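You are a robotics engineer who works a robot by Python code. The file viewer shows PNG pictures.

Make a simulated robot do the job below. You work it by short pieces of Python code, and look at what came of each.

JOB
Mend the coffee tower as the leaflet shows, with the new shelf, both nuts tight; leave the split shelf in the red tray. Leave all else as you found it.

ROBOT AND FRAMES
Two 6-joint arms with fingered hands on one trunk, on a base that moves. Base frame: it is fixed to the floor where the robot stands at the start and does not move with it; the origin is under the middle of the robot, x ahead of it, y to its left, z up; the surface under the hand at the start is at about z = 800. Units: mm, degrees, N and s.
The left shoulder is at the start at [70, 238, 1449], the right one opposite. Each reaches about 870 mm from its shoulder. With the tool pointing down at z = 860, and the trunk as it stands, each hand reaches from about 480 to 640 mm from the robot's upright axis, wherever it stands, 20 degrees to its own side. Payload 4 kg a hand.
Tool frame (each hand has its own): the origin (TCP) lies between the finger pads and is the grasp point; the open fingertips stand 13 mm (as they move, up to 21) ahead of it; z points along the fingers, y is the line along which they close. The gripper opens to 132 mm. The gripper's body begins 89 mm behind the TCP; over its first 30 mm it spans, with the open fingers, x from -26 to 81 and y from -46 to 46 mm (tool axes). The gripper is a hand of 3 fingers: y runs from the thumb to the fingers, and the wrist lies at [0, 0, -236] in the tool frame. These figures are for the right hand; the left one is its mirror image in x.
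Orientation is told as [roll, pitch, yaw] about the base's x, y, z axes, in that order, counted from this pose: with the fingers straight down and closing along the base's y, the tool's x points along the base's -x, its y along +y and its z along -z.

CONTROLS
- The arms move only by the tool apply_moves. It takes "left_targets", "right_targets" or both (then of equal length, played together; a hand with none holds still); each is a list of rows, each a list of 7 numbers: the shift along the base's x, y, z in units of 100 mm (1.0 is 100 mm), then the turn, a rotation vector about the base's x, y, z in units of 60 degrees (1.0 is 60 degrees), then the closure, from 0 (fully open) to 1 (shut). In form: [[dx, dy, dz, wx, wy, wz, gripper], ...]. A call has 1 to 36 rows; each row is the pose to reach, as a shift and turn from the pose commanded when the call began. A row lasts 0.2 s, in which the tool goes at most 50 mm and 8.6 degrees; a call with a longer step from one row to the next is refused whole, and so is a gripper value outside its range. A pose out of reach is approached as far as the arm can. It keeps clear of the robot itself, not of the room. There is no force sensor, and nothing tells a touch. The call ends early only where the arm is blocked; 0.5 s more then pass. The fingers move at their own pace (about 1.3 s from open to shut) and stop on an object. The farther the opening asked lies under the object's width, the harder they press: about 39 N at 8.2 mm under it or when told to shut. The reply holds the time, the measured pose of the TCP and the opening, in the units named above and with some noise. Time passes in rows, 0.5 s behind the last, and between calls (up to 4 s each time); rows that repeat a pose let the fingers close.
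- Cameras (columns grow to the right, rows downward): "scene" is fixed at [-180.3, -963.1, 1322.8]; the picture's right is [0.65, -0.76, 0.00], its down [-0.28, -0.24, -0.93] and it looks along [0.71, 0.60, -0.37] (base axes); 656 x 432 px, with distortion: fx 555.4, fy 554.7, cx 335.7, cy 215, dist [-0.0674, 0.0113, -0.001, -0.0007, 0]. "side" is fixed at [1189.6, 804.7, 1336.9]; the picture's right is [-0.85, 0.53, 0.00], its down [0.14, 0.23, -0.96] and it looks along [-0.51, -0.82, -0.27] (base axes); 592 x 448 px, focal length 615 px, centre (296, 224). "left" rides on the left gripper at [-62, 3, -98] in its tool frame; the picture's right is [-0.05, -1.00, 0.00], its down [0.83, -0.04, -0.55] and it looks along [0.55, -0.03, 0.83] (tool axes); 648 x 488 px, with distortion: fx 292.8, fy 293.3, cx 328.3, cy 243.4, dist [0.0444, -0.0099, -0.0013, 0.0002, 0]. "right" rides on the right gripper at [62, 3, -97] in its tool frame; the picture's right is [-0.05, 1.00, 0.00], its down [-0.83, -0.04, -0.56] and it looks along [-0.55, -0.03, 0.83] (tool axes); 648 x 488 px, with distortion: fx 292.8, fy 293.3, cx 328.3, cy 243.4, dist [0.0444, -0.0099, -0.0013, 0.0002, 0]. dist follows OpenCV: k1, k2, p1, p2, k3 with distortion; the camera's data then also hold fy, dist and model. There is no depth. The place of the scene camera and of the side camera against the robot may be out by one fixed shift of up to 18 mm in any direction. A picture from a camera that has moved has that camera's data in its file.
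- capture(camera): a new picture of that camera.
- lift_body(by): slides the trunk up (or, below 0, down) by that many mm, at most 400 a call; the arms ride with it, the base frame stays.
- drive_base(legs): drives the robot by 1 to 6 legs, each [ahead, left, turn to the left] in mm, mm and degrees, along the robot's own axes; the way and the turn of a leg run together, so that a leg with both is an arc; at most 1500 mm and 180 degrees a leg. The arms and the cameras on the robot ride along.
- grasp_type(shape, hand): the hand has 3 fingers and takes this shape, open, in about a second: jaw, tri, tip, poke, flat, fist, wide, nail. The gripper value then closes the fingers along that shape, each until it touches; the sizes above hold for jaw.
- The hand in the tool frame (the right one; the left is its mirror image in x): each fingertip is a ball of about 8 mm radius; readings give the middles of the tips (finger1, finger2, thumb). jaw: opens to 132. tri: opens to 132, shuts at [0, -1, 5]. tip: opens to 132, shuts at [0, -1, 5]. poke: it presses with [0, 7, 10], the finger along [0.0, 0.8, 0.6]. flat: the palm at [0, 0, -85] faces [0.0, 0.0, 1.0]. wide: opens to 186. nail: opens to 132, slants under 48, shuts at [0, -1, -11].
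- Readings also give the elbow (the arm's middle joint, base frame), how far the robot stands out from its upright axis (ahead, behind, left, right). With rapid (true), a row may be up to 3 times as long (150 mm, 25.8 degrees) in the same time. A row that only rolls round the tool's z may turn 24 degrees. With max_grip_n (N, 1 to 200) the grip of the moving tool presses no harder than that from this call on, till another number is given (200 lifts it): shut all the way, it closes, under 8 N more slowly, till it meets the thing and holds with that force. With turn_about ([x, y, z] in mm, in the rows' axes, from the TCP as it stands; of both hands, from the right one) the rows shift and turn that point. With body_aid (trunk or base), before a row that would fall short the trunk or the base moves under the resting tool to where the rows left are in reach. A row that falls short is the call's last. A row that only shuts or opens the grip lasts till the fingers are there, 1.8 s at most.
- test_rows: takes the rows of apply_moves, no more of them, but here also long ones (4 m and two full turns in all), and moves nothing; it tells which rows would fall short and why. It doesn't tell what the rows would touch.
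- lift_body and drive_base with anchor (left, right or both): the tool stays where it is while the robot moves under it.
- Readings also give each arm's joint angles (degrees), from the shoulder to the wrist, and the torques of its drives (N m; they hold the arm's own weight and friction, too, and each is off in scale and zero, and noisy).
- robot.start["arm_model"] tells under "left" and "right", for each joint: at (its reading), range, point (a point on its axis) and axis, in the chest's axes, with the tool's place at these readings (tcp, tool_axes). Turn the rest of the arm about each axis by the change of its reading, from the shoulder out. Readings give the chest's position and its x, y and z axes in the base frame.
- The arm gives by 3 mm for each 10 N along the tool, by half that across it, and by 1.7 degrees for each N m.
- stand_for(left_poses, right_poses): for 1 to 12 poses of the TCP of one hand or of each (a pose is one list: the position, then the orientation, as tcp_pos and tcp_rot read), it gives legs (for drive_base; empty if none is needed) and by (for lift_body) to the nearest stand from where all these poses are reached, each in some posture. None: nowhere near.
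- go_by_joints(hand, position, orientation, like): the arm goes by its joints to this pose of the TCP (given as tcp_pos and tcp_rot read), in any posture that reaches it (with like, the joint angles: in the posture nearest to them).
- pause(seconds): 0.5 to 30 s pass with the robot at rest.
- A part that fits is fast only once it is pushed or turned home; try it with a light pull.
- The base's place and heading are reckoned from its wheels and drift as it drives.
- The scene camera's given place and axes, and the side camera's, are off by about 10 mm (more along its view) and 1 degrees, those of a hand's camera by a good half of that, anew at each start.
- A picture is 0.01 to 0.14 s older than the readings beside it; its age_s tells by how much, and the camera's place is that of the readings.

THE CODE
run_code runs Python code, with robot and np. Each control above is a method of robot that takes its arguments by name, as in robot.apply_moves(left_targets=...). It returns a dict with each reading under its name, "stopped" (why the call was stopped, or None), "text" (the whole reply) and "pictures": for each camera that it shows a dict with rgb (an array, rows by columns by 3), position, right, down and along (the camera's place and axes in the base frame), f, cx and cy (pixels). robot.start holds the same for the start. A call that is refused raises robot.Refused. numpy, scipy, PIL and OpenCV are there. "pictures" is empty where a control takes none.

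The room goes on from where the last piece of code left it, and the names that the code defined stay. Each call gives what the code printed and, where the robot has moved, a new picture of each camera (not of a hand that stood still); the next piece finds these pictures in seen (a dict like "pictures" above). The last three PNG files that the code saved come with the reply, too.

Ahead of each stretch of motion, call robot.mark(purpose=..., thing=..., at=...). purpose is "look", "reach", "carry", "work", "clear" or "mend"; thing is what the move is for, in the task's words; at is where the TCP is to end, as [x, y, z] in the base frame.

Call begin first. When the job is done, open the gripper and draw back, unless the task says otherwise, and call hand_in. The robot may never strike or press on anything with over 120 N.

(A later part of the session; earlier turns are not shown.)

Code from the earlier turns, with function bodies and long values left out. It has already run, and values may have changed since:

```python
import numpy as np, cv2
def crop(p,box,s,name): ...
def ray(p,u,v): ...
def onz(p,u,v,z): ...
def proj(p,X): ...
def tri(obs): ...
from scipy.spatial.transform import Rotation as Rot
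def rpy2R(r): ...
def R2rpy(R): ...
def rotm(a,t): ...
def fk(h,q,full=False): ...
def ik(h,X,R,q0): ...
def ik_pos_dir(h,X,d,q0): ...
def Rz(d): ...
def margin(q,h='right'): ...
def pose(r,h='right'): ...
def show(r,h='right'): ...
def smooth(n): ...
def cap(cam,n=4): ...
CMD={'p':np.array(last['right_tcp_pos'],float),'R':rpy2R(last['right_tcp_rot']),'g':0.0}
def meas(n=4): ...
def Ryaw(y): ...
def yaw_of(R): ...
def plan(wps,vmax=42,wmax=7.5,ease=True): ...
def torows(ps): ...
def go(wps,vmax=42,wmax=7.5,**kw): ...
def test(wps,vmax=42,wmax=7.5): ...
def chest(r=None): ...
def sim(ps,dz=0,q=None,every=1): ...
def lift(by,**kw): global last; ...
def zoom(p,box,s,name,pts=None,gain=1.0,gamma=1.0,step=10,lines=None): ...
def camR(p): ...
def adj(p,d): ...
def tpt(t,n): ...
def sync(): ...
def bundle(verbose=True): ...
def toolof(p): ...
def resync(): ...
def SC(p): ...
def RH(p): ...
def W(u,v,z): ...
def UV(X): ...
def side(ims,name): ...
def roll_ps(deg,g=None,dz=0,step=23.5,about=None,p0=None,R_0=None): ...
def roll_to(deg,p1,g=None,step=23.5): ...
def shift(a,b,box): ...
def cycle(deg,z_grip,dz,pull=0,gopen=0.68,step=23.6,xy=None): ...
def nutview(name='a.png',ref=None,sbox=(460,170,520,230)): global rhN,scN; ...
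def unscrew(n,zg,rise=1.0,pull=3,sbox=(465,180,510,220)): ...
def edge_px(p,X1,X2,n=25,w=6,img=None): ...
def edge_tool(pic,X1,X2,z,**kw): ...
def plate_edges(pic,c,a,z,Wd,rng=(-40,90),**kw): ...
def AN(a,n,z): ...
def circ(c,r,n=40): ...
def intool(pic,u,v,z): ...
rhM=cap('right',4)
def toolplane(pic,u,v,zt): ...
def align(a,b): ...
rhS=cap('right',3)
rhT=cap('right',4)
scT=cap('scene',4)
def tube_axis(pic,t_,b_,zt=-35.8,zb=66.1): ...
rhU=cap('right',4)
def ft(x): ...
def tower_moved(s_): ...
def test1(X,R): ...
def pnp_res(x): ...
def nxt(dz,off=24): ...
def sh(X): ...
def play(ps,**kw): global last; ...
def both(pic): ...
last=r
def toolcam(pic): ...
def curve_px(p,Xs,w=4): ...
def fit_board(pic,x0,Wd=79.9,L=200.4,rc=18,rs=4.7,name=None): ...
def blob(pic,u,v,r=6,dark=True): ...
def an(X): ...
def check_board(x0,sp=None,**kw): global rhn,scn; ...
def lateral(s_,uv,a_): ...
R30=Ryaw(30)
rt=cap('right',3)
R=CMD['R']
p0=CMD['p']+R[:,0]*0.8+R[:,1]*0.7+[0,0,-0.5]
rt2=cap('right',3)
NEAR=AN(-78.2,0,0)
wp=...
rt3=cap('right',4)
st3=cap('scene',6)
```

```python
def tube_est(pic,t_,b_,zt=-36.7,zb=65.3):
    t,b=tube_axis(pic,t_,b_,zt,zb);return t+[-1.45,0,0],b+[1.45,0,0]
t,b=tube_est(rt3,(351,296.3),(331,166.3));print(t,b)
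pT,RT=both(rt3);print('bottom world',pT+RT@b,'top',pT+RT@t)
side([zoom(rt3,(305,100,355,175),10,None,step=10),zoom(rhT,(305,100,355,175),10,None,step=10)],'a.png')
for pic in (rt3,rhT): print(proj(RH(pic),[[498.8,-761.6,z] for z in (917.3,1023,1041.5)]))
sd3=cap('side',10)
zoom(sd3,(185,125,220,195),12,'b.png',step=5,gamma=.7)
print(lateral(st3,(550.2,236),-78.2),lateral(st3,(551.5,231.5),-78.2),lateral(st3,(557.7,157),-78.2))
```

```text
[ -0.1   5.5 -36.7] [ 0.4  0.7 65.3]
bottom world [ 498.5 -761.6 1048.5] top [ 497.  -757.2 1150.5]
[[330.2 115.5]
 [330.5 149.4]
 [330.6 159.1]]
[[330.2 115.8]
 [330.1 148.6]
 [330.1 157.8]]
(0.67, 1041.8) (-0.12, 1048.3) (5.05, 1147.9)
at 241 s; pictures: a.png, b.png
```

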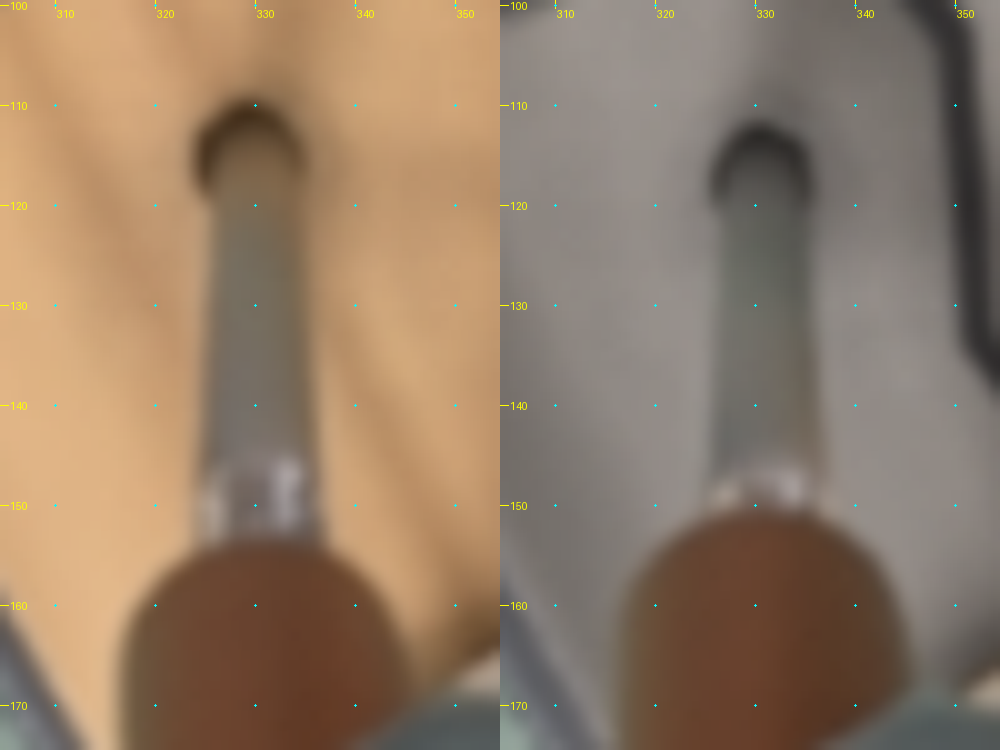

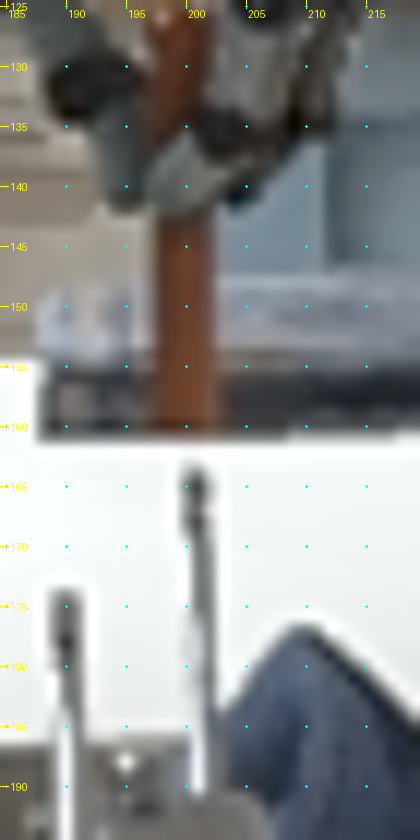

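```python
print(lateral(st3,(549,249),-78.2))
print('thread start',intool(rt3,330.5,144.4,1022.5)-[4,0,0],'rod base',intool(rt3,330,111.3,915)-[4,0,0],'hole',intool(rt3,329.6,109,917.3)-[4.7,0,0])
print('tube bottom',toolplane(rt3,331,152.7,65.3)-[7.5,0,0])
print('T: thread start',intool(rhT,330.8,146,1022.5)-[4,0,0],'hole',intool(rhT,330.7,111.5,917.3)-[4.7,0,0],'tube',toolplane(rhT,330.2,150.3,66.1)-[7.5,0,0])
print('rt: bottom',intool(rt,335.2,152.5,800.6)-[7.5,0,0],'top near/far',intool(rt,341.5,272,902.6),intool(rt,340.5,317,902.6),intool(rt,311,296,902.6),intool(rt,371.5,294,902.6))
print('S: bottom',intool(rhS,331.3,153.8,917.3)-[7.5,0,0])
for nm,pic,args in(('now',rt3,[(330.5,144.4,1022.5,4),(329.6,109,917.3,4.7)]),('T',rhT,[(330.8,146,1022.5,4),(330.7,111.5,917.3,4.7)]),('S',rhS,[(331.3,153.8,917.3,7.5)])):
    for u,v,z,rr in args: print(nm,onz(RH(pic),u,v,z)-rr*toolof(pic)[1][:,0])
print(Rot.from_matrix(toolof(rt3)[1]@R30.T).as_rotvec(degrees=True),Rot.from_matrix(toolof(rhT)[1]@R30.T).as_rotvec(degrees=True))
```

```text
(-0.21, 1023.3)
thread start [-0.6  0.6 91. ] rod base [ -1.    0.2 198.5] hole [  0.5  -0.  196.3]
tube bottom [-1.3  1.  65.3]
T: thread start [-3.5  0.7 98.1] hole [ -2.8   0.8 203.3] tube [-0.3  0.6 66.1]
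rt: bottom [-1.3  3.2 65.4] top near/far [  9.1   3.3 -36.6] [ -5.9   2.8 -36.7] [  1.9  -4.4 -36.7] [  1.9  10.6 -36.6]
S: bottom [-2.2  1.1 66.4]
now [ 499.8 -760.9 1022.5]
now [ 498.4 -762.2  917.3]
T [ 500.8 -759.9 1022.5]
T [ 499.4 -760.5  917.3]
S [ 499.4 -760.6  917.3]
[-0.1  0.4 -0.1] [-0.2  0.3 -0.1]
at 241 s; pictures: none, as the robot has not moved
```

```python
b=np.array([-0.5,0.8,65.3]);t=np.array([-1.0,5.5,-36.7])
R=CMD['R'];Bw=CMD['p']+R@b
Rn=align(R@(b-t),np.array([0,0,-1.]))@R
Bn=Bw+0.6*R[:,0]+[0,0,-4.5]
pn=Bn-Rn@b;print(pn,Bn)
go([(pn,Rn,None,2.5)],wmax=1.0)
rt4=cap('right',4);st4=cap('scene',6);print(both(rt4))
side([zoom(rt3,(305,100,355,175),10,None,step=10),zoom(rt4,(305,100,355,175),10,None,step=10)],'a.png')
zoom(st4,(530,150,585,260),8,'b.png',step=10,gamma=.8)
```

```text
[ 499.7 -765.1 1111.4] [ 498.5 -761.4 1046.2]
t 241.9 stop None pos [500.1, -765.6, 1109.5] rot [2.7, 0.0, 29.9] w 5.8 q [8.2, 67.9, 0.0, 62.5, 68.3, -89.5, -145.5] chest [118.4, -80.5, 1490.0]
   err [ 0.4 -0.5 -1.9] [-0.1  0.3 -0.1]
(array([ 500.3, -765.4, 1110.2]), array([[-0.9, -0.5, -0. ],
       [-0.5,  0.9,  0. ],
       [ 0. ,  0. , -1. ]]))
at 242 s; pictures: scene, right, side, a.png, b.png
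```

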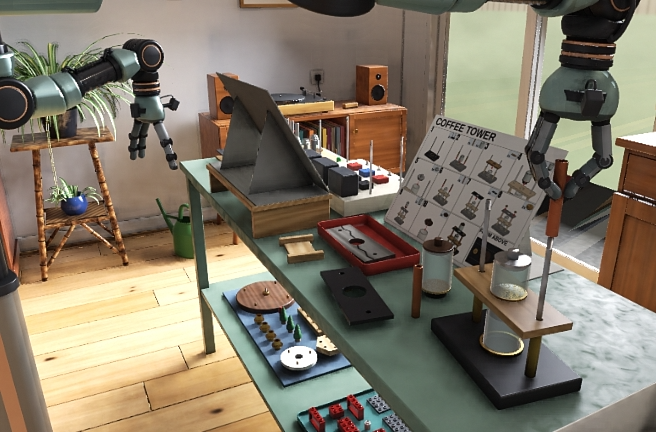

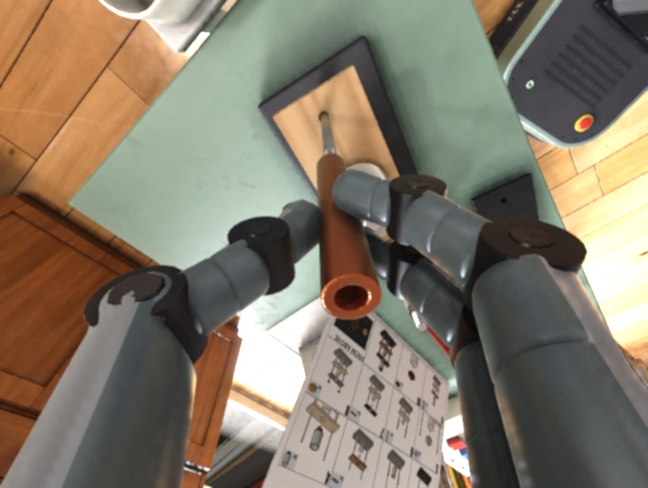

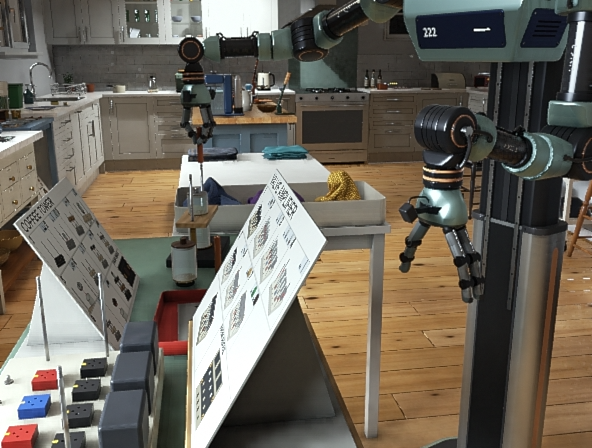

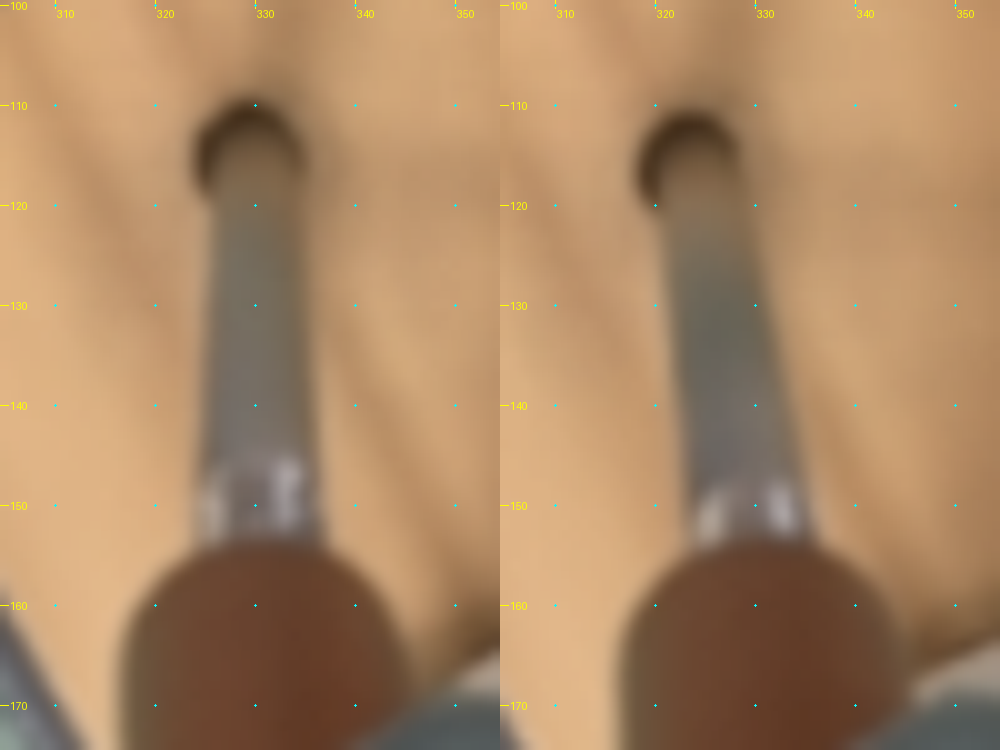

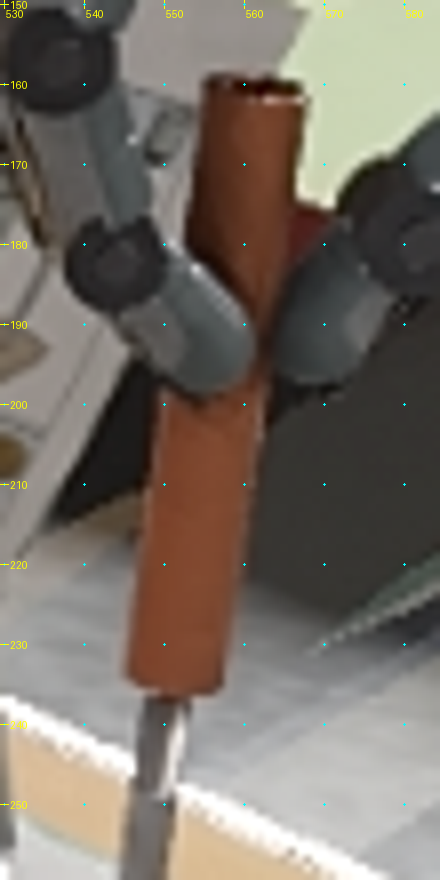

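```python
p1=CMD['p']+0.6*R30[:,1]+0.2*R30[:,0]
go([(p1+[0,0,-1],None,None,1.0),(p1+[0,0,-12],None,None,2.5)])
rt5=cap('right',3);st5=cap('scene',4);print(both(rt5))
side([zoom(rt4,(290,100,400,330),4,None,step=20),zoom(rt5,(290,100,400,330),4,None,step=20),zoom(st5,(530,150,585,265),8,None,step=10,gamma=.8)],'a.png')
```

```text
t 243.6 stop None pos [498.8, -764.8, 1098.0] rot [2.8, 0.0, 29.9] w 5.8 q [8.3, 66.5, 0.0, 61.5, 67.0, -88.6, -146.2] chest [118.4, -80.4, 1490.0]
   err [-0.4 -0.2 -1.4] [ 0.   0.3 -0.1]
(array([ 499.1, -764.8, 1097.8]), array([[-0.9, -0.5, -0. ],
       [-0.5,  0.9,  0. ],
       [ 0. ,  0. , -1. ]]))
at 244 s; pictures: scene, right, side, a.png
```

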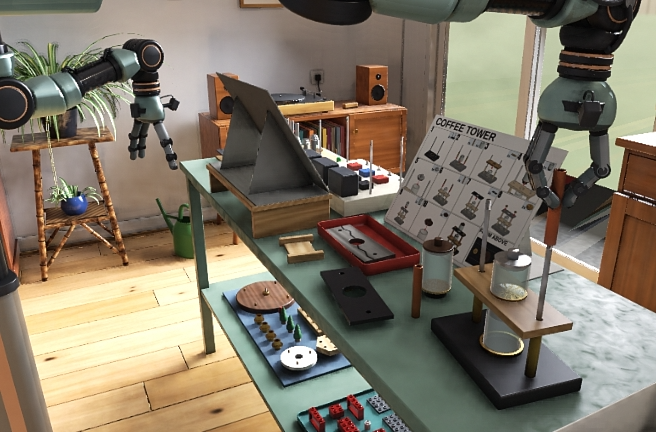

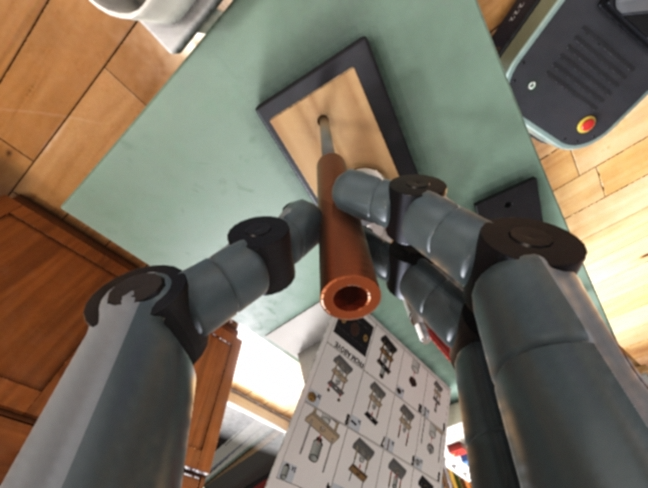

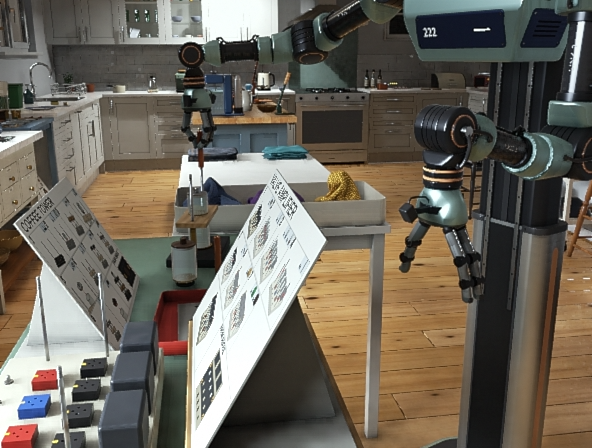

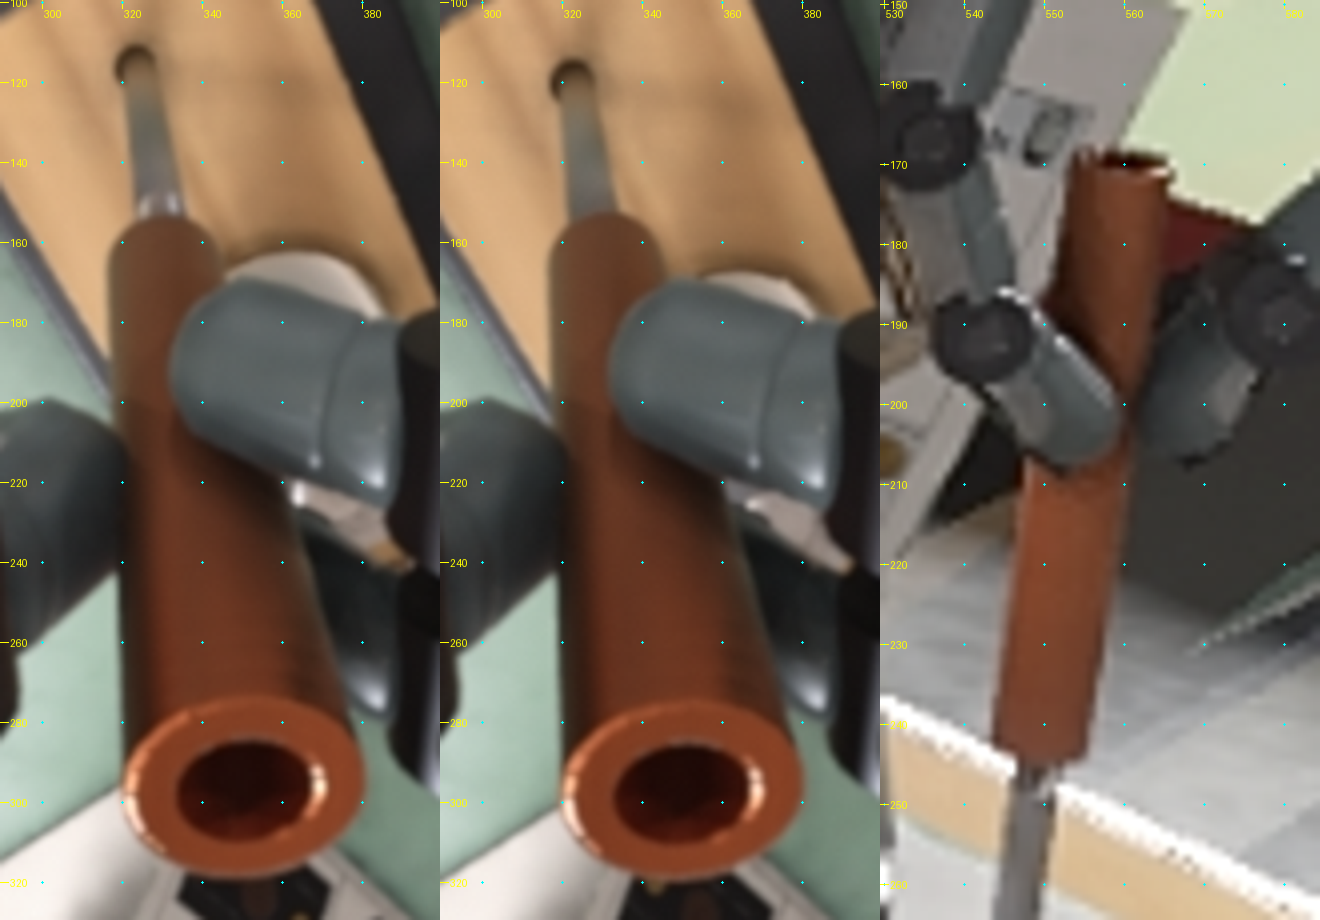

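```python
p1=CMD['p'].copy()
go([([p1[0],p1[1],1075],None,None,10),([p1[0],p1[1],992],None,None,17),([p1[0],p1[1],981.8],None,None,4)])
rt6=cap('right',3);st6=cap('scene',4);print(both(rt6));tower_moved(st6)
side([zoom(rt6,(290,120,400,420),3,None,step=20),zoom(st6,(510,215,585,335),7,None,step=10,gamma=.8)],'a.png')
```

```text
t 246.3 stop None pos [499.3, -764.7, 982.7] rot [2.6, -0.2, 29.9] w 5.8 q [19.8, 51.6, 0.0, 39.6, 50.5, -78.8, -158.8] chest [118.3, -78.1, 1488.8]
   err [ 0.1 -0.1  0.9] [-0.1  0.1 -0.1]
(array([ 499.4, -764.3,  983.1]), array([[-0.9, -0.5, -0. ],
       [-0.5,  0.9,  0. ],
       [-0. ,  0. , -1. ]]))
base corners shift px [[-0.10000000149011612, -0.03999999910593033], [-0.11999999731779099, -0.019999999552965164]]
at 246 s; pictures: scene, right, side, a.png
```

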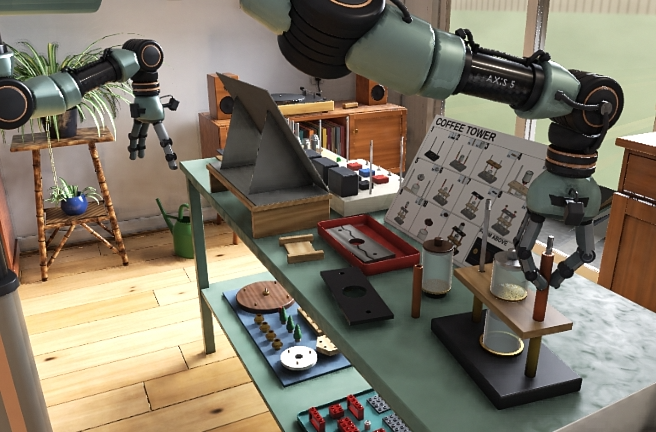

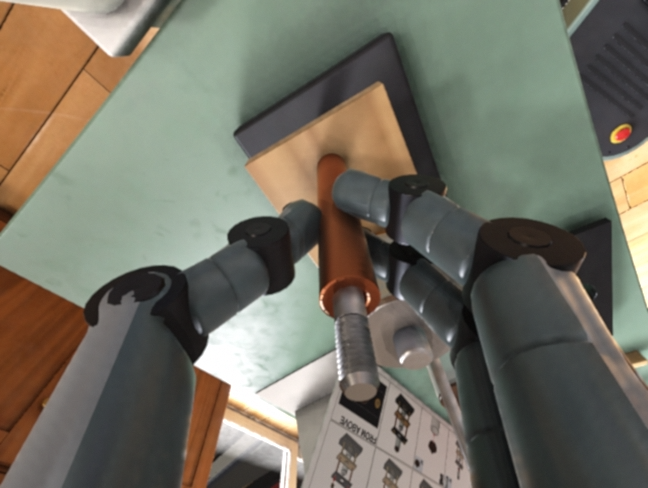

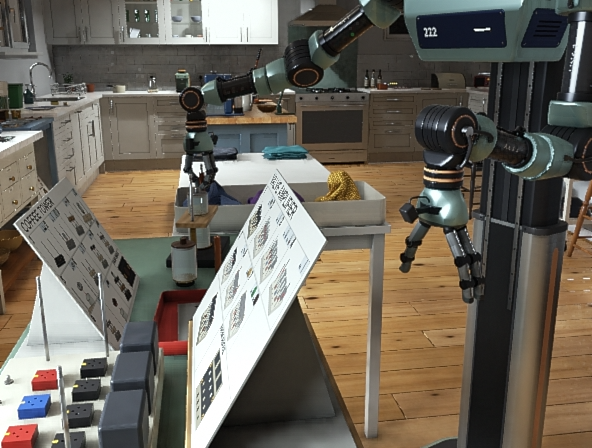

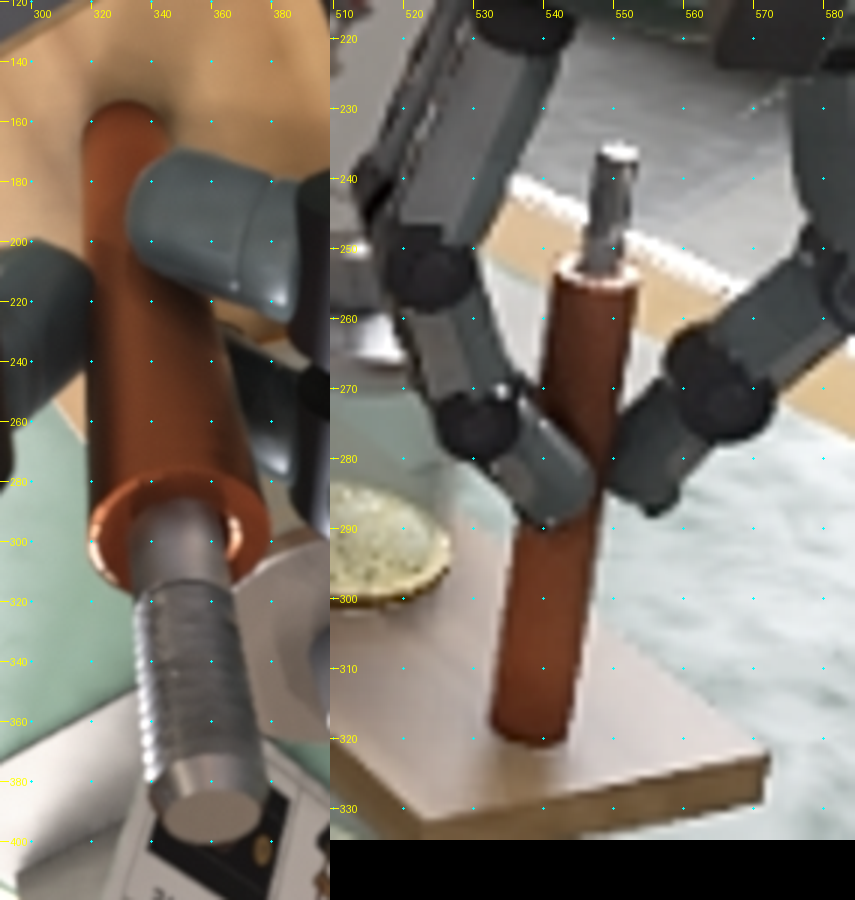

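```python
print('rod tip',onz(RH(rt6),360,391.5,1041.5))
R56=Ryaw(55.9)
print(onz(RH(rt),304.5,454,902.6),onz(RH(rt),304.5,454,901))
T1=np.array([567.9,-523.6,865.5]);tcp1=T1-2.8*R56[:,1]
robot.mark(purpose="clear",thing="copper tube",at=[499,-763,1070])
p0=CMD['p'].copy();R=CMD['R']
ps=[(p0,R,0.85),(p0,R,0.66)]
CM=dict(CMD);CMD['g']=0.66
ps+=plan([(p0+[0,1,45],None,0.62,30),(p0+[1,3,84],R30,None,36)],ease=False);CMD.update(CM)
play(ps)
robot.mark(purpose="reach",thing="copper tube",at=tcp1.round(1).tolist())
wp=[(np.array([522,-700,1080.]),Ryaw(38),None,38),(np.array([550,-590,1070.]),Ryaw(52),None,44),(np.r_[tcp1[:2]+[-1,-6],975],R56,None,42),(np.r_[tcp1[:2],905],None,None,30),(np.r_[tcp1[:2],874],None,None,16),(tcp1,None,None,6)]
sim(plan(wp),every=3)
go(wp)
ru=cap('right',3);print(both(ru))
side([zoom(rt,(270,130,400,330),4,None,step=20),zoom(ru,(270,130,400,330),4,None,step=20)],'a.png')
```

```text
rod tip [ 501.  -759.2 1041.5]
[ 560.4 -527.8  902.6] [ 564.2 -526.2  901. ]
t 249.1 stop None pos [501.9, -763.0, 1063.1] rot [0.0, -0.1, 30.0] w 49.9 q [5.8, 63.7, 0.0, 62.0, 64.0, -83.1, -145.2] chest [118.4, -80.5, 1488.5]
   err [ 1.7 -1.4 -2.7] [ 0.  -0.1  0. ]
0 [ 506.3 -744.5 1069.8] 32 [   4.7   64.    66.    64.2  -84.1 -143.9] 0.0
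3 [ 540.1 -629.  1073.5] 47 [   3.9   56.9   86.    56.8  -91.7 -140.5] 0.0
6 [ 564.4 -545.9  998.8] 55 [   7.9   37.    84.5   36.7  -93.5 -148.4] 0.0
9 [ 570.2 -525.4  907.3] 56 [  10.8   26.9   69.    26.6  -82.  -155.4] 0.0
12 [ 570.2 -525.2  868.4] 56 [  13.5   24.2   59.    24.4  -75.2 -158.6] 0.0
13 [ 570.2 -525.2  865.5] 56 [  13.8   24.    58.2   24.2  -74.6 -158.9] 0.0
t 252.9 stop None pos [570.8, -526.3, 864.3] rot [0.1, 0.1, 55.9] w 49.9 q [13.8, 24.0, 0.0, 57.8, 24.2, -74.3, -159.0] chest [118.9, -80.5, 1488.7]
   err [ 0.6 -1.1 -1.2] [-0.   0.1 -0. ]
(array([ 570.8, -526.2,  863.9]), array([[-0.6, -0.8, -0. ],
       [-0.8,  0.6, -0. ],
       [ 0. ,  0. , -1. ]]))
at 253 s; pictures: scene, right, side, a.png
```

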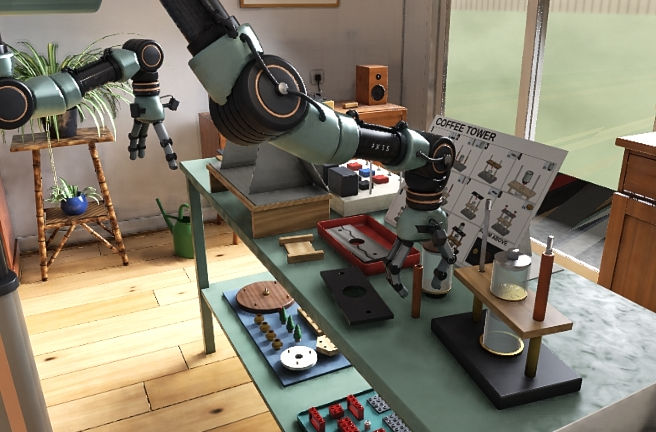

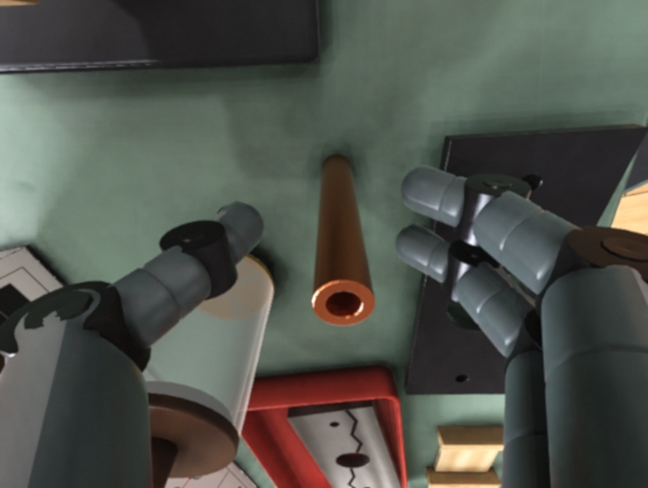

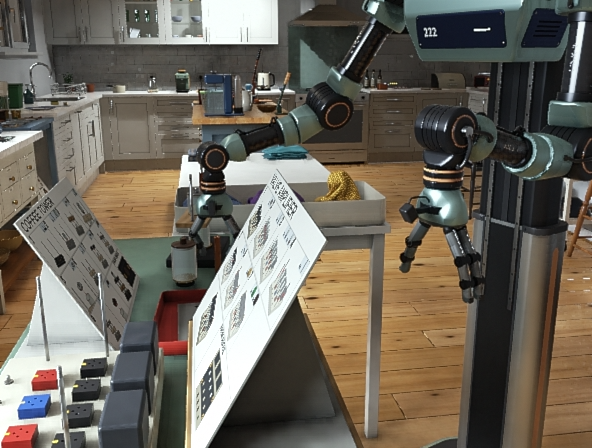

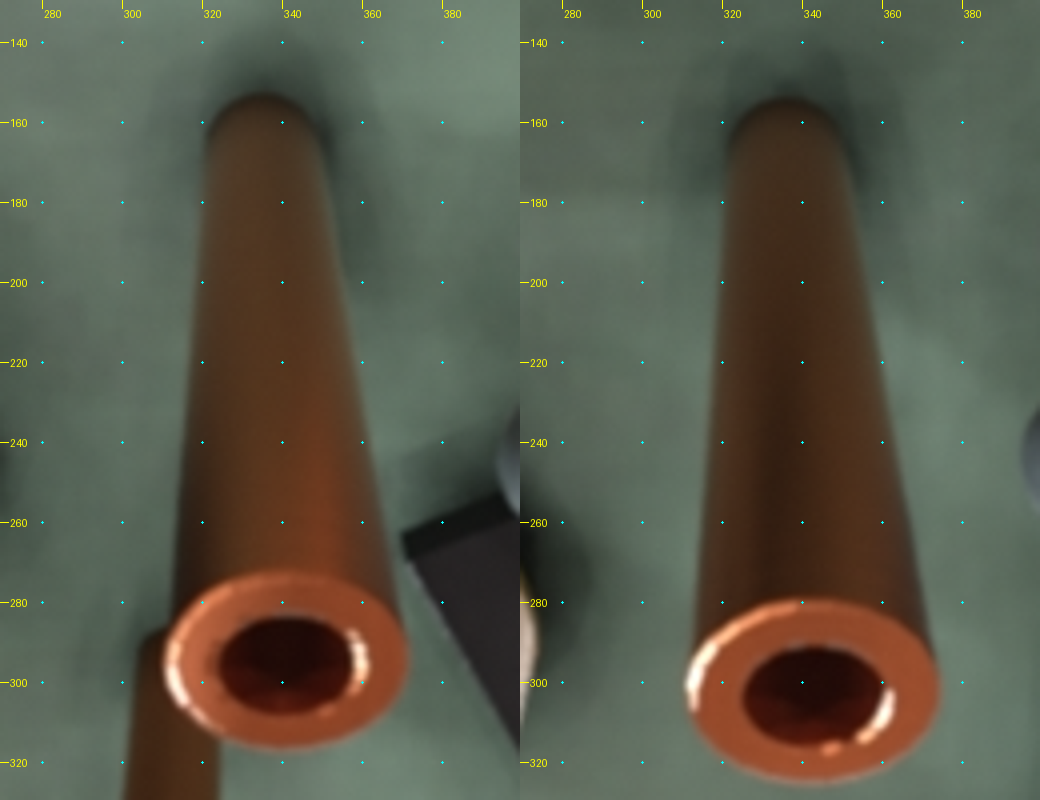

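```python
print(intool(ru,343,302.5,902.6),intool(ru,336.3,153.5,800.6)-[7.5,0,0])
R=CMD['R'];p0=CMD['p']+R[:,0]*0.4+R[:,1]*0.8+[0,0,1.0]
play([(p0,R,0.72),(p0,R,1.0),(p0,R,1.0)],max_grip_n=12)
ru2=cap('right',3);pT,_=both(ru2);zb=pT[2]-800.6;print(zb)
b=np.array([-0.5,0.8,zb]);t=np.array([-1.0,5.5,zb-102])
Rn=align(R@(b-t),np.array([0,0,-1.]))@R
FAR=np.array([586.4,-631.8,0]);pn=FAR+[0,0,1049.5]-Rn@b;print(pn)
robot.mark(purpose="carry",thing="copper tube",at=[round(pn[0],1),round(pn[1],1),982])
wp=[(p0+[0,0,12],None,None,10),(p0+[2,-8,120],None,None,38),(np.array([578,-565,1085.]),None,None,42),(pn+[-3,22,12],Rn,None,32),(pn+[0,2,7],None,None,16),(pn,None,None,5)]
go(wp)
ru3=cap('right',4);su3=cap('scene',6);print(both(ru3))
side([zoom(rt4,(290,100,400,330),4,None,step=20),zoom(ru3,(290,100,400,330),4,None,step=20),zoom(su3,(465,115,520,230),8,None,step=10,gamma=.8)],'a.png')
side([zoom(rt4,(305,100,355,175),10,None,step=10),zoom(ru3,(305,100,355,175),10,None,step=10)],'b.png')
```

```text
[  1.7   3.5 -39.1] [-1.1  3.7 63. ]
t 255.4 stop None pos [571.7, -526.3, 865.2] rot [0.1, 0.1, 55.9] w 4.8 q [13.5, 24.0, 0.0, 58.6, 24.2, -74.7, -158.7] chest [118.9, -80.6, 1488.7]
   err [ 2.4 -1.2 -1.3] [-0.   0.1 -0. ]
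64.71832198479876
[ 589.1 -634.6 1114.1]
t 258.4 stop None pos [591.1, -635.5, 1113.5] rot [2.8, -0.5, 55.9] w 4.2 q [22.9, 48.4, 0.0, 74.5, 46.2, -104.6, -157.5] chest [118.8, -79.3, 1489.6]
   err [ 2.  -0.9 -0.6] [0.3 0.  0. ]
(array([ 591.2, -634.9, 1113.2]), array([[-0.6, -0.8, -0. ],
       [-0.8,  0.6,  0. ],
       [-0. ,  0. , -1. ]]))
at 258 s; pictures: scene, right, side, a.png, b.png
```

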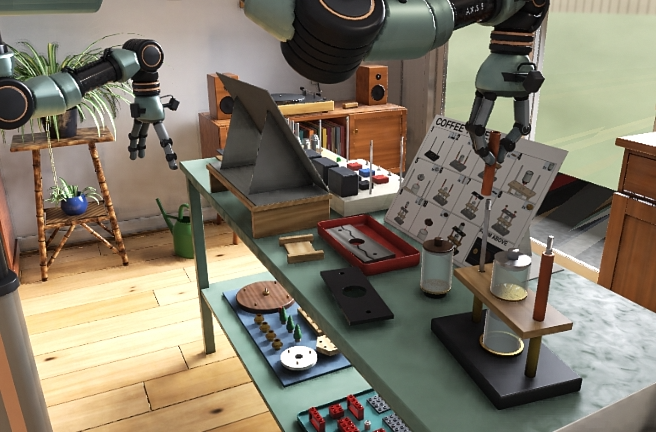

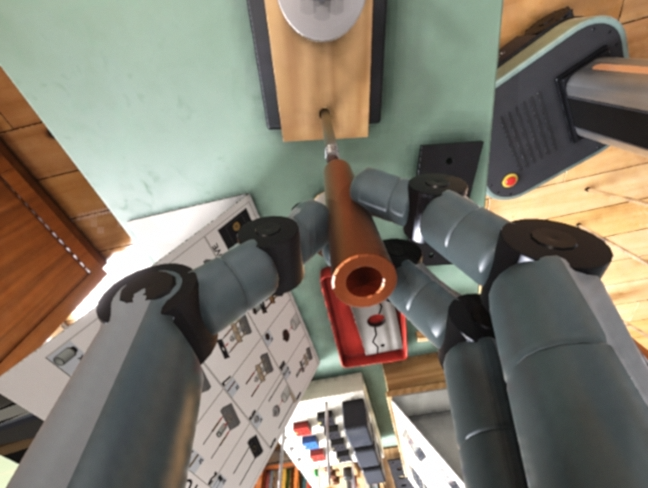

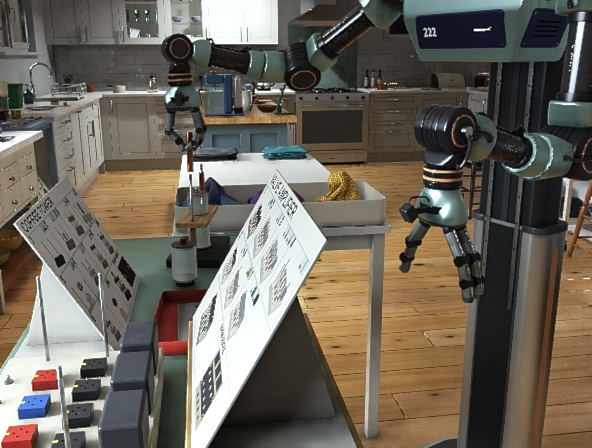

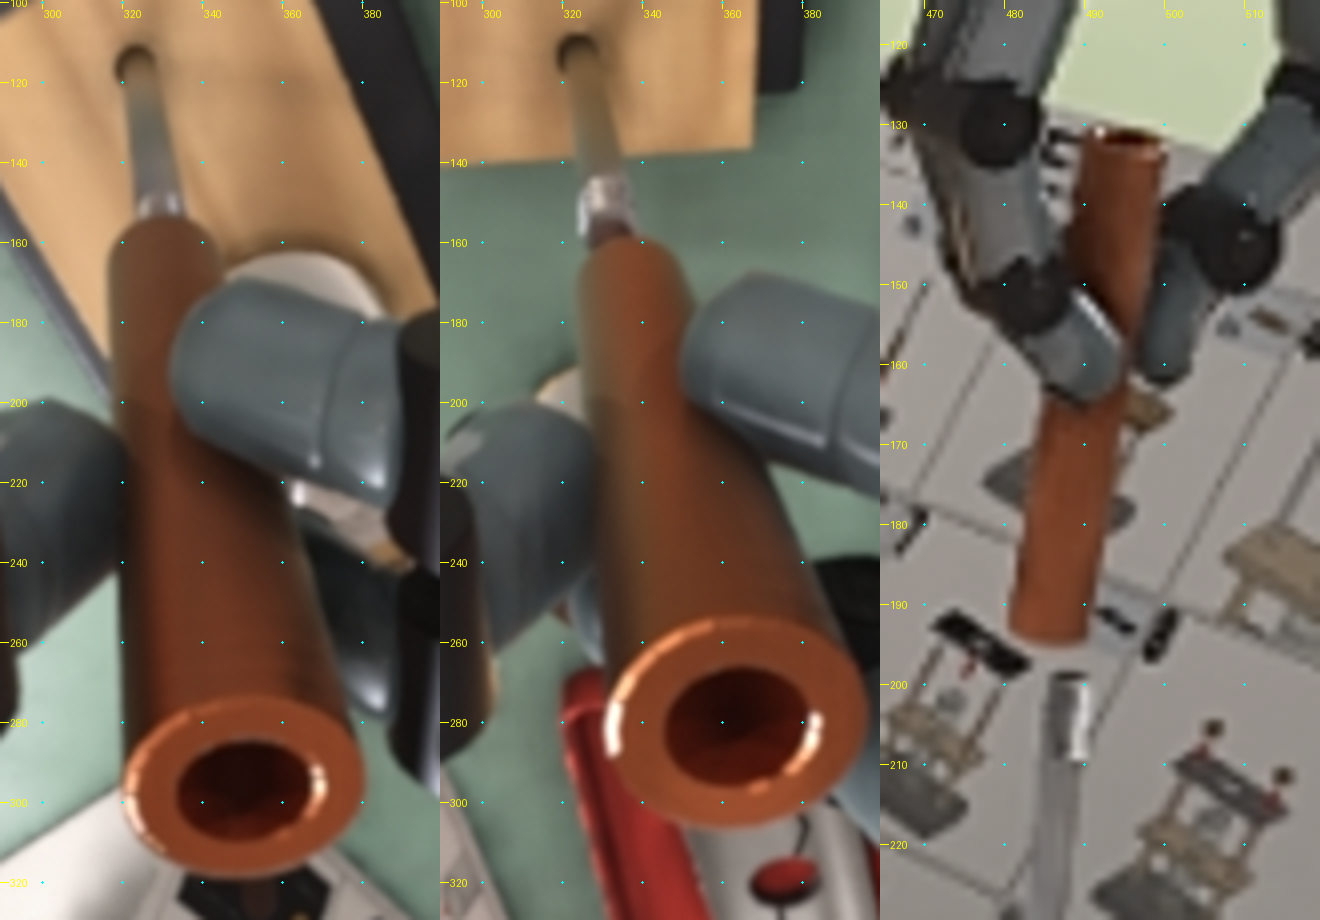

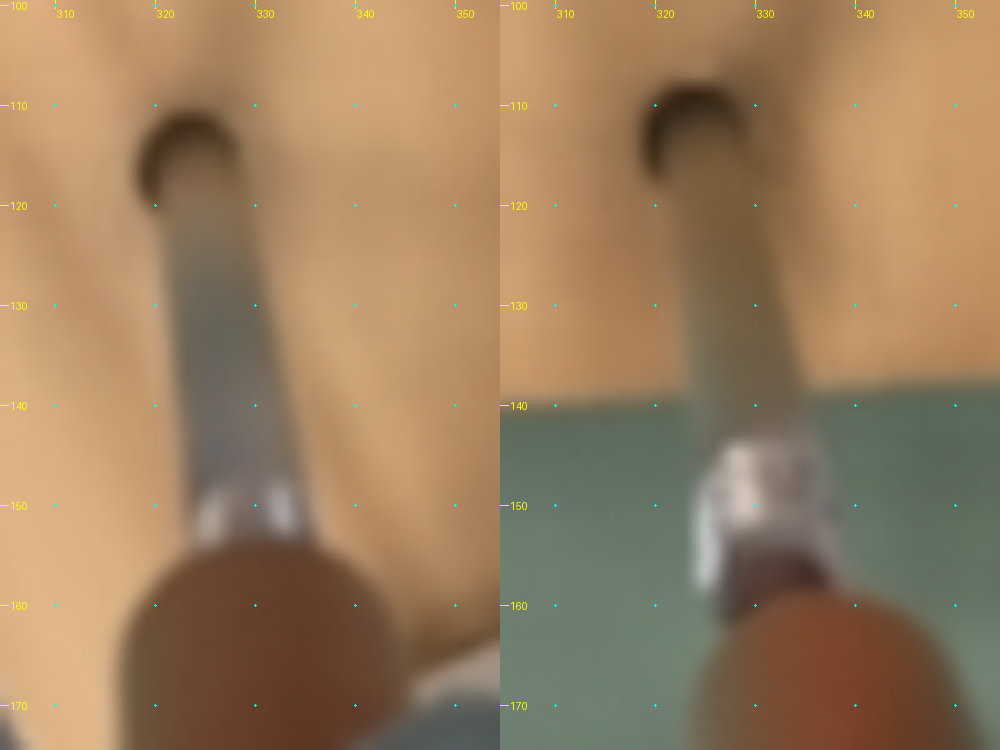

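```python
pT,RT=both(ru3)
print([ (RT.T@(np.array(x)-pT)).round(1) for x in (last['right_fingertips'].values() if isinstance(last['right_fingertips'],dict) else last['right_fingertips'])])
from scipy.optimize import least_squares
def tube_model(pic,x,L=101.5):
    pT,RT=toolof(pic);b=np.array(x[:3]);d=np.array([x[3],x[4],-1.]);d/=np.linalg.norm(d);t=b+L*d
    e1=np.cross(d,[0,1,0]);e1/=np.linalg.norm(e1);e2=np.cross(d,e1);th=np.linspace(0,2*np.pi,181)
    cs=[[pT+RT@(c+7.5*(np.cos(a)*e1+np.sin(a)*e2)) for a in th] for c in (t,b)]
    return [proj(RH(pic),c) for c in cs],b,t
def fit_tube(pic,top,bot,zb):
    def res(x):
        (T_,B_),b,t=tube_model(pic,x)
        return [T_[:,0].min()-top[0],T_[:,0].max()-top[1],T_[:,1].min()-top[2],T_[:,1].max()-top[3],(B_[:,0].min()+B_[:,0].max())/2-bot[0],B_[:,1].min()-bot[1],(x[2]-zb)*1.0]
    o=least_squares(res,[0,0,zb,0,0],diff_step=None);_,b,t=tube_model(pic,o.x);print('b',b,'t',t,'res',o.fun);return b,t,o.x
b0,t0,_=fit_tube(rt,(311,371.5,272,317),(335.2,152.5),65.5)
b1,t1,_=fit_tube(rt4,(320.5,381,273.3,319),(331.2,153),65.3)
b1,t1,_=fit_tube(ru,(311.3,374.5,279,325.5),(336.3,153.5),63.3)
b2,t2,x2=fit_tube(ru3,(330.5,396.5,253,306.5),(338.5,158.3),64.7)
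(T_,B_),_,_=tube_model(ru3,x2)
side([zoom(ru3,(290,130,420,330),5,None,step=20,lines=[T_,B_]),zoom(ru2,(290,130,420,330),5,None,step=20)],'a.png')
print(lateral(su3,(488,199),78.2),lateral(su3,(485.4,193.7),78.2),lateral(su3,(495.2,132),78.2))
print(proj(SC(su3),[pT+RT@b2,pT+RT@t2]))
print('rod tip in tool',intool(ru3,331.5,159,1041.5),'thread start',intool(ru3,330.5,143,1022.7)-[4,0,0])
sd4=cap('side',10);zoom(sd4,(170,120,215,195),12,'b.png',step=5,gamma=.7)
```

```text
[array([-206.5,  788.8, 1148.6]), array([-183.6,  803.9, 1151.8]), array([-181.1,  786.8, 1151.7])]
b [-1.4  2.9 65.4] t [  1.1   3.1 -36.1] res [ 0.2 -0.2 -0.1  0.1  0.  -0.  -0.1]
b [-1.4  0.8 64.9] t [  0.8   5.5 -36.5] res [ 0.1 -0.1  0.2 -0.3  0.   0.  -0.4]
b [-1.1  3.5 62.5] t [  1.3   3.4 -39. ] res [ 0.4 -0.4  0.2 -0.3  0.   0.  -0.8]
b [-4.   4.7 63.4] t [  6.9   8.4 -37.4] res [ 1.  -1.   0.1 -0.2  0.1 -0.  -1.3]
(-0.27, 1041.3) (4.42, 1049.5) (-1.43, 1147.0)
[[485.1 192.8]
 [495.9 130.3]]
rod tip in tool [ 0.9  1.1 71.5] thread start [ 0.4  0.7 90.3]
at 258 s; pictures: a.png, b.png
```

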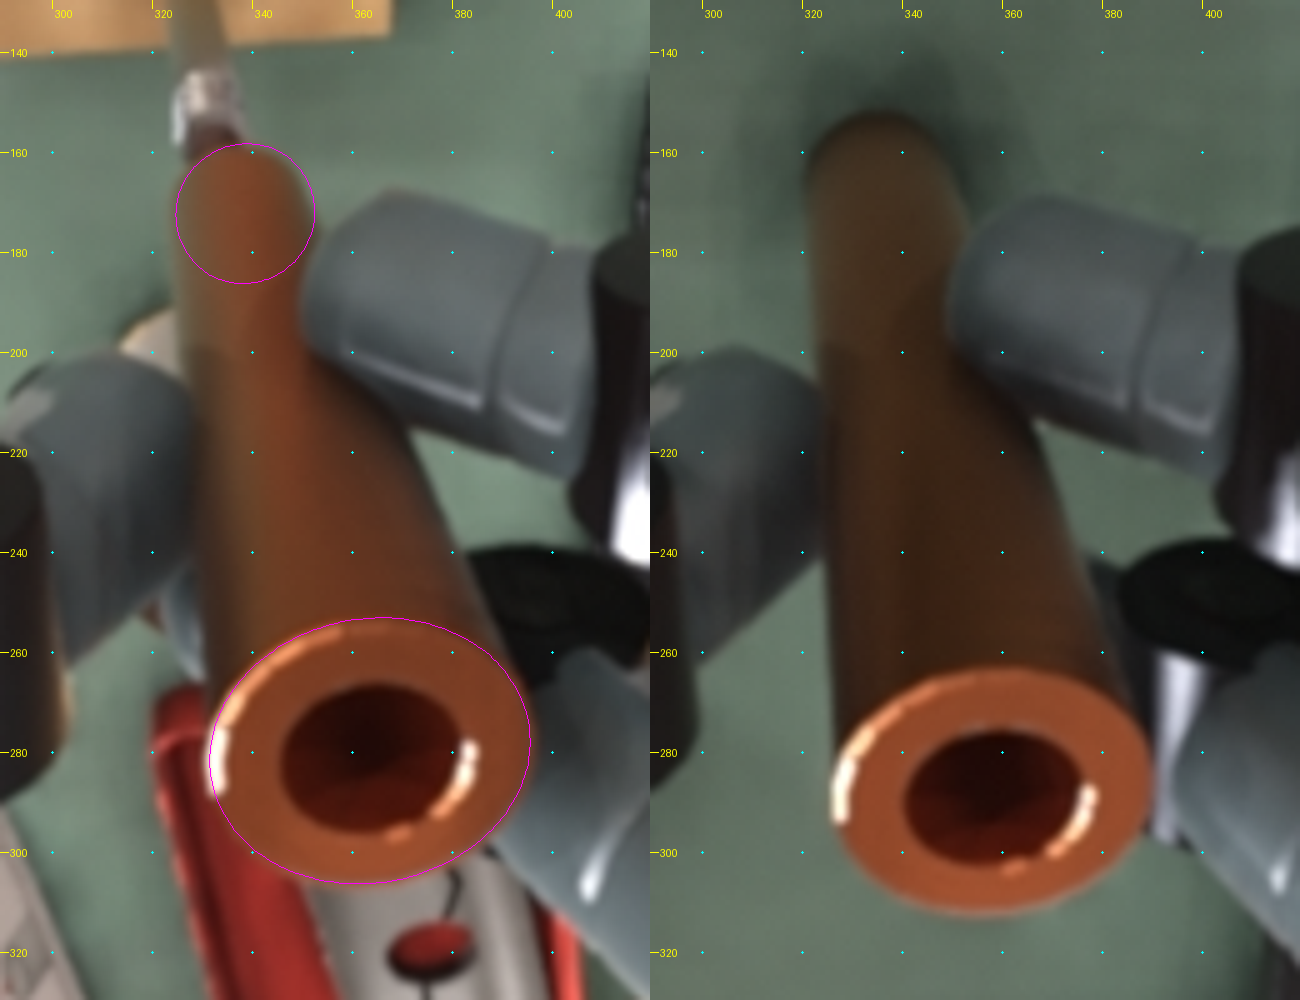

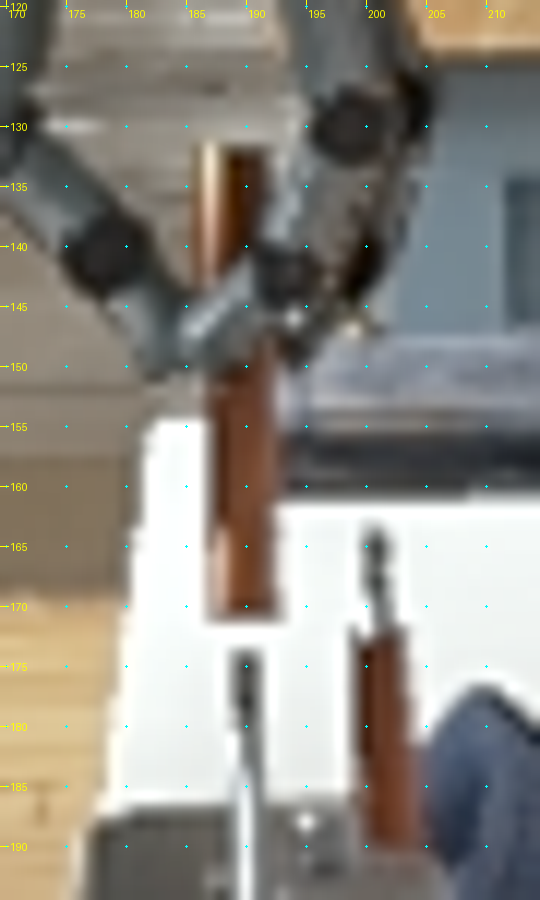

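```python
b=np.array([-2.8,4.6,64.2]);ax=np.array([8.6,3.7,-100.8])
R=CMD['R'];pT,RT=both(ru3)
Rn=align(RT@(-ax),np.array([0,0,-1.]))@R
Bw=CMD['p']+R@b;Bn=Bw+R[:,0]*4.6-R[:,1]*2.9;Bn[2]=Bw[2]-4.5
pn=Bn-Rn@b;print(pn,Bn,Bw,pT+RT@b)
wp=[(pn,Rn,None,3),([pn[0],pn[1],981],None,None,30)]
sim(plan(wp),every=1);test(wp)
print([(j['range']) for j in robot.start['arm_model']['right']['joints']] if 'joints' in robot.start['arm_model']['right'] else robot.start['arm_model']['right'])
```

```text
[ 591.5 -634.8 1109.7] [ 584.4 -633.2 1045.7] [ 584.6 -627.8 1050.2] [ 586.6 -628.  1049.3]
0 [ 589.8 -634.6 1112.8] 56 [  23.6   47.2   74.    43.3 -105.  -158. ] 0.0
1 [ 591.3 -634.7 1110.2] 56 [  24.6   45.1   74.1   38.  -106.4 -158.3] 0.0
2 [ 591.5 -634.8 1085.5] 56 [  23.9   43.2   71.6   35.5 -103.6 -159.4] 0.0
3 [ 591.5 -634.8 1055.6] 56 [  23.3   41.1   68.    33.4  -99.7 -160.8] 0.0
4 [ 591.5 -634.8 1025.8] 56 [  23.3   39.    63.6   31.2  -95.6 -162.4] 0.0
5 [ 591.5 -634.8  995.9] 56 [  24.    36.8   58.3   29.   -91.1 -164.2] 0.0
6 [ 591.5 -634.8  981. ] 56 [  24.6   35.7   55.2   27.9  -88.6 -165.2] 0.0
every row is in reach
right fingertips at the last pose, as now bent (base frame): [[573.0, -637.0, 977.0], [595.0, -623.0, 977.0], [598.0, -639.0, 977.0]]
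{'at': [-11.91, 81.01, 0.0, 40.68, 93.38, -75.44, -140.7], 'range': [[-66.0, 170.0], [-23.0, 147.0], [0.0, 0.0], [2.0, 144.0], [-164.0, 164.0], [-115.0, 115.0], [-172.0, 172.0]], 'point': [[67.1, -165.5, 0.8], [67.1, -235.3, 1.0], [64.1, -330.3, -13.6], [86.2, -552.0, -53.7], [125.3, -646.9, -77.1], [257.0, -807.7, -130.3], [257.1, -807.8, -185.3]], 'axis': [[0.0, -1.0, 0.0016], [-0.9789, 0.0003, 0.2044], [0.0, 0.0, 0.0], [0.2019, -0.1548, 0.9671], [0.6138, -0.7494, -0.2481], [-0.7738, -0.6335, -0.0008], [0.0027, -0.0021, -1.0]], 'slides': [False, False, False, False, False, False, False], 'tcp': [257.6, -808.2, -366.6], 'tool_axes': [[-1.0, -0.0001, -0.0027], [-0.0001, 1.0, -0.0021], [0.0027, -0.0021, -1.0]]}
at 258 s; pictures: scene, side
```

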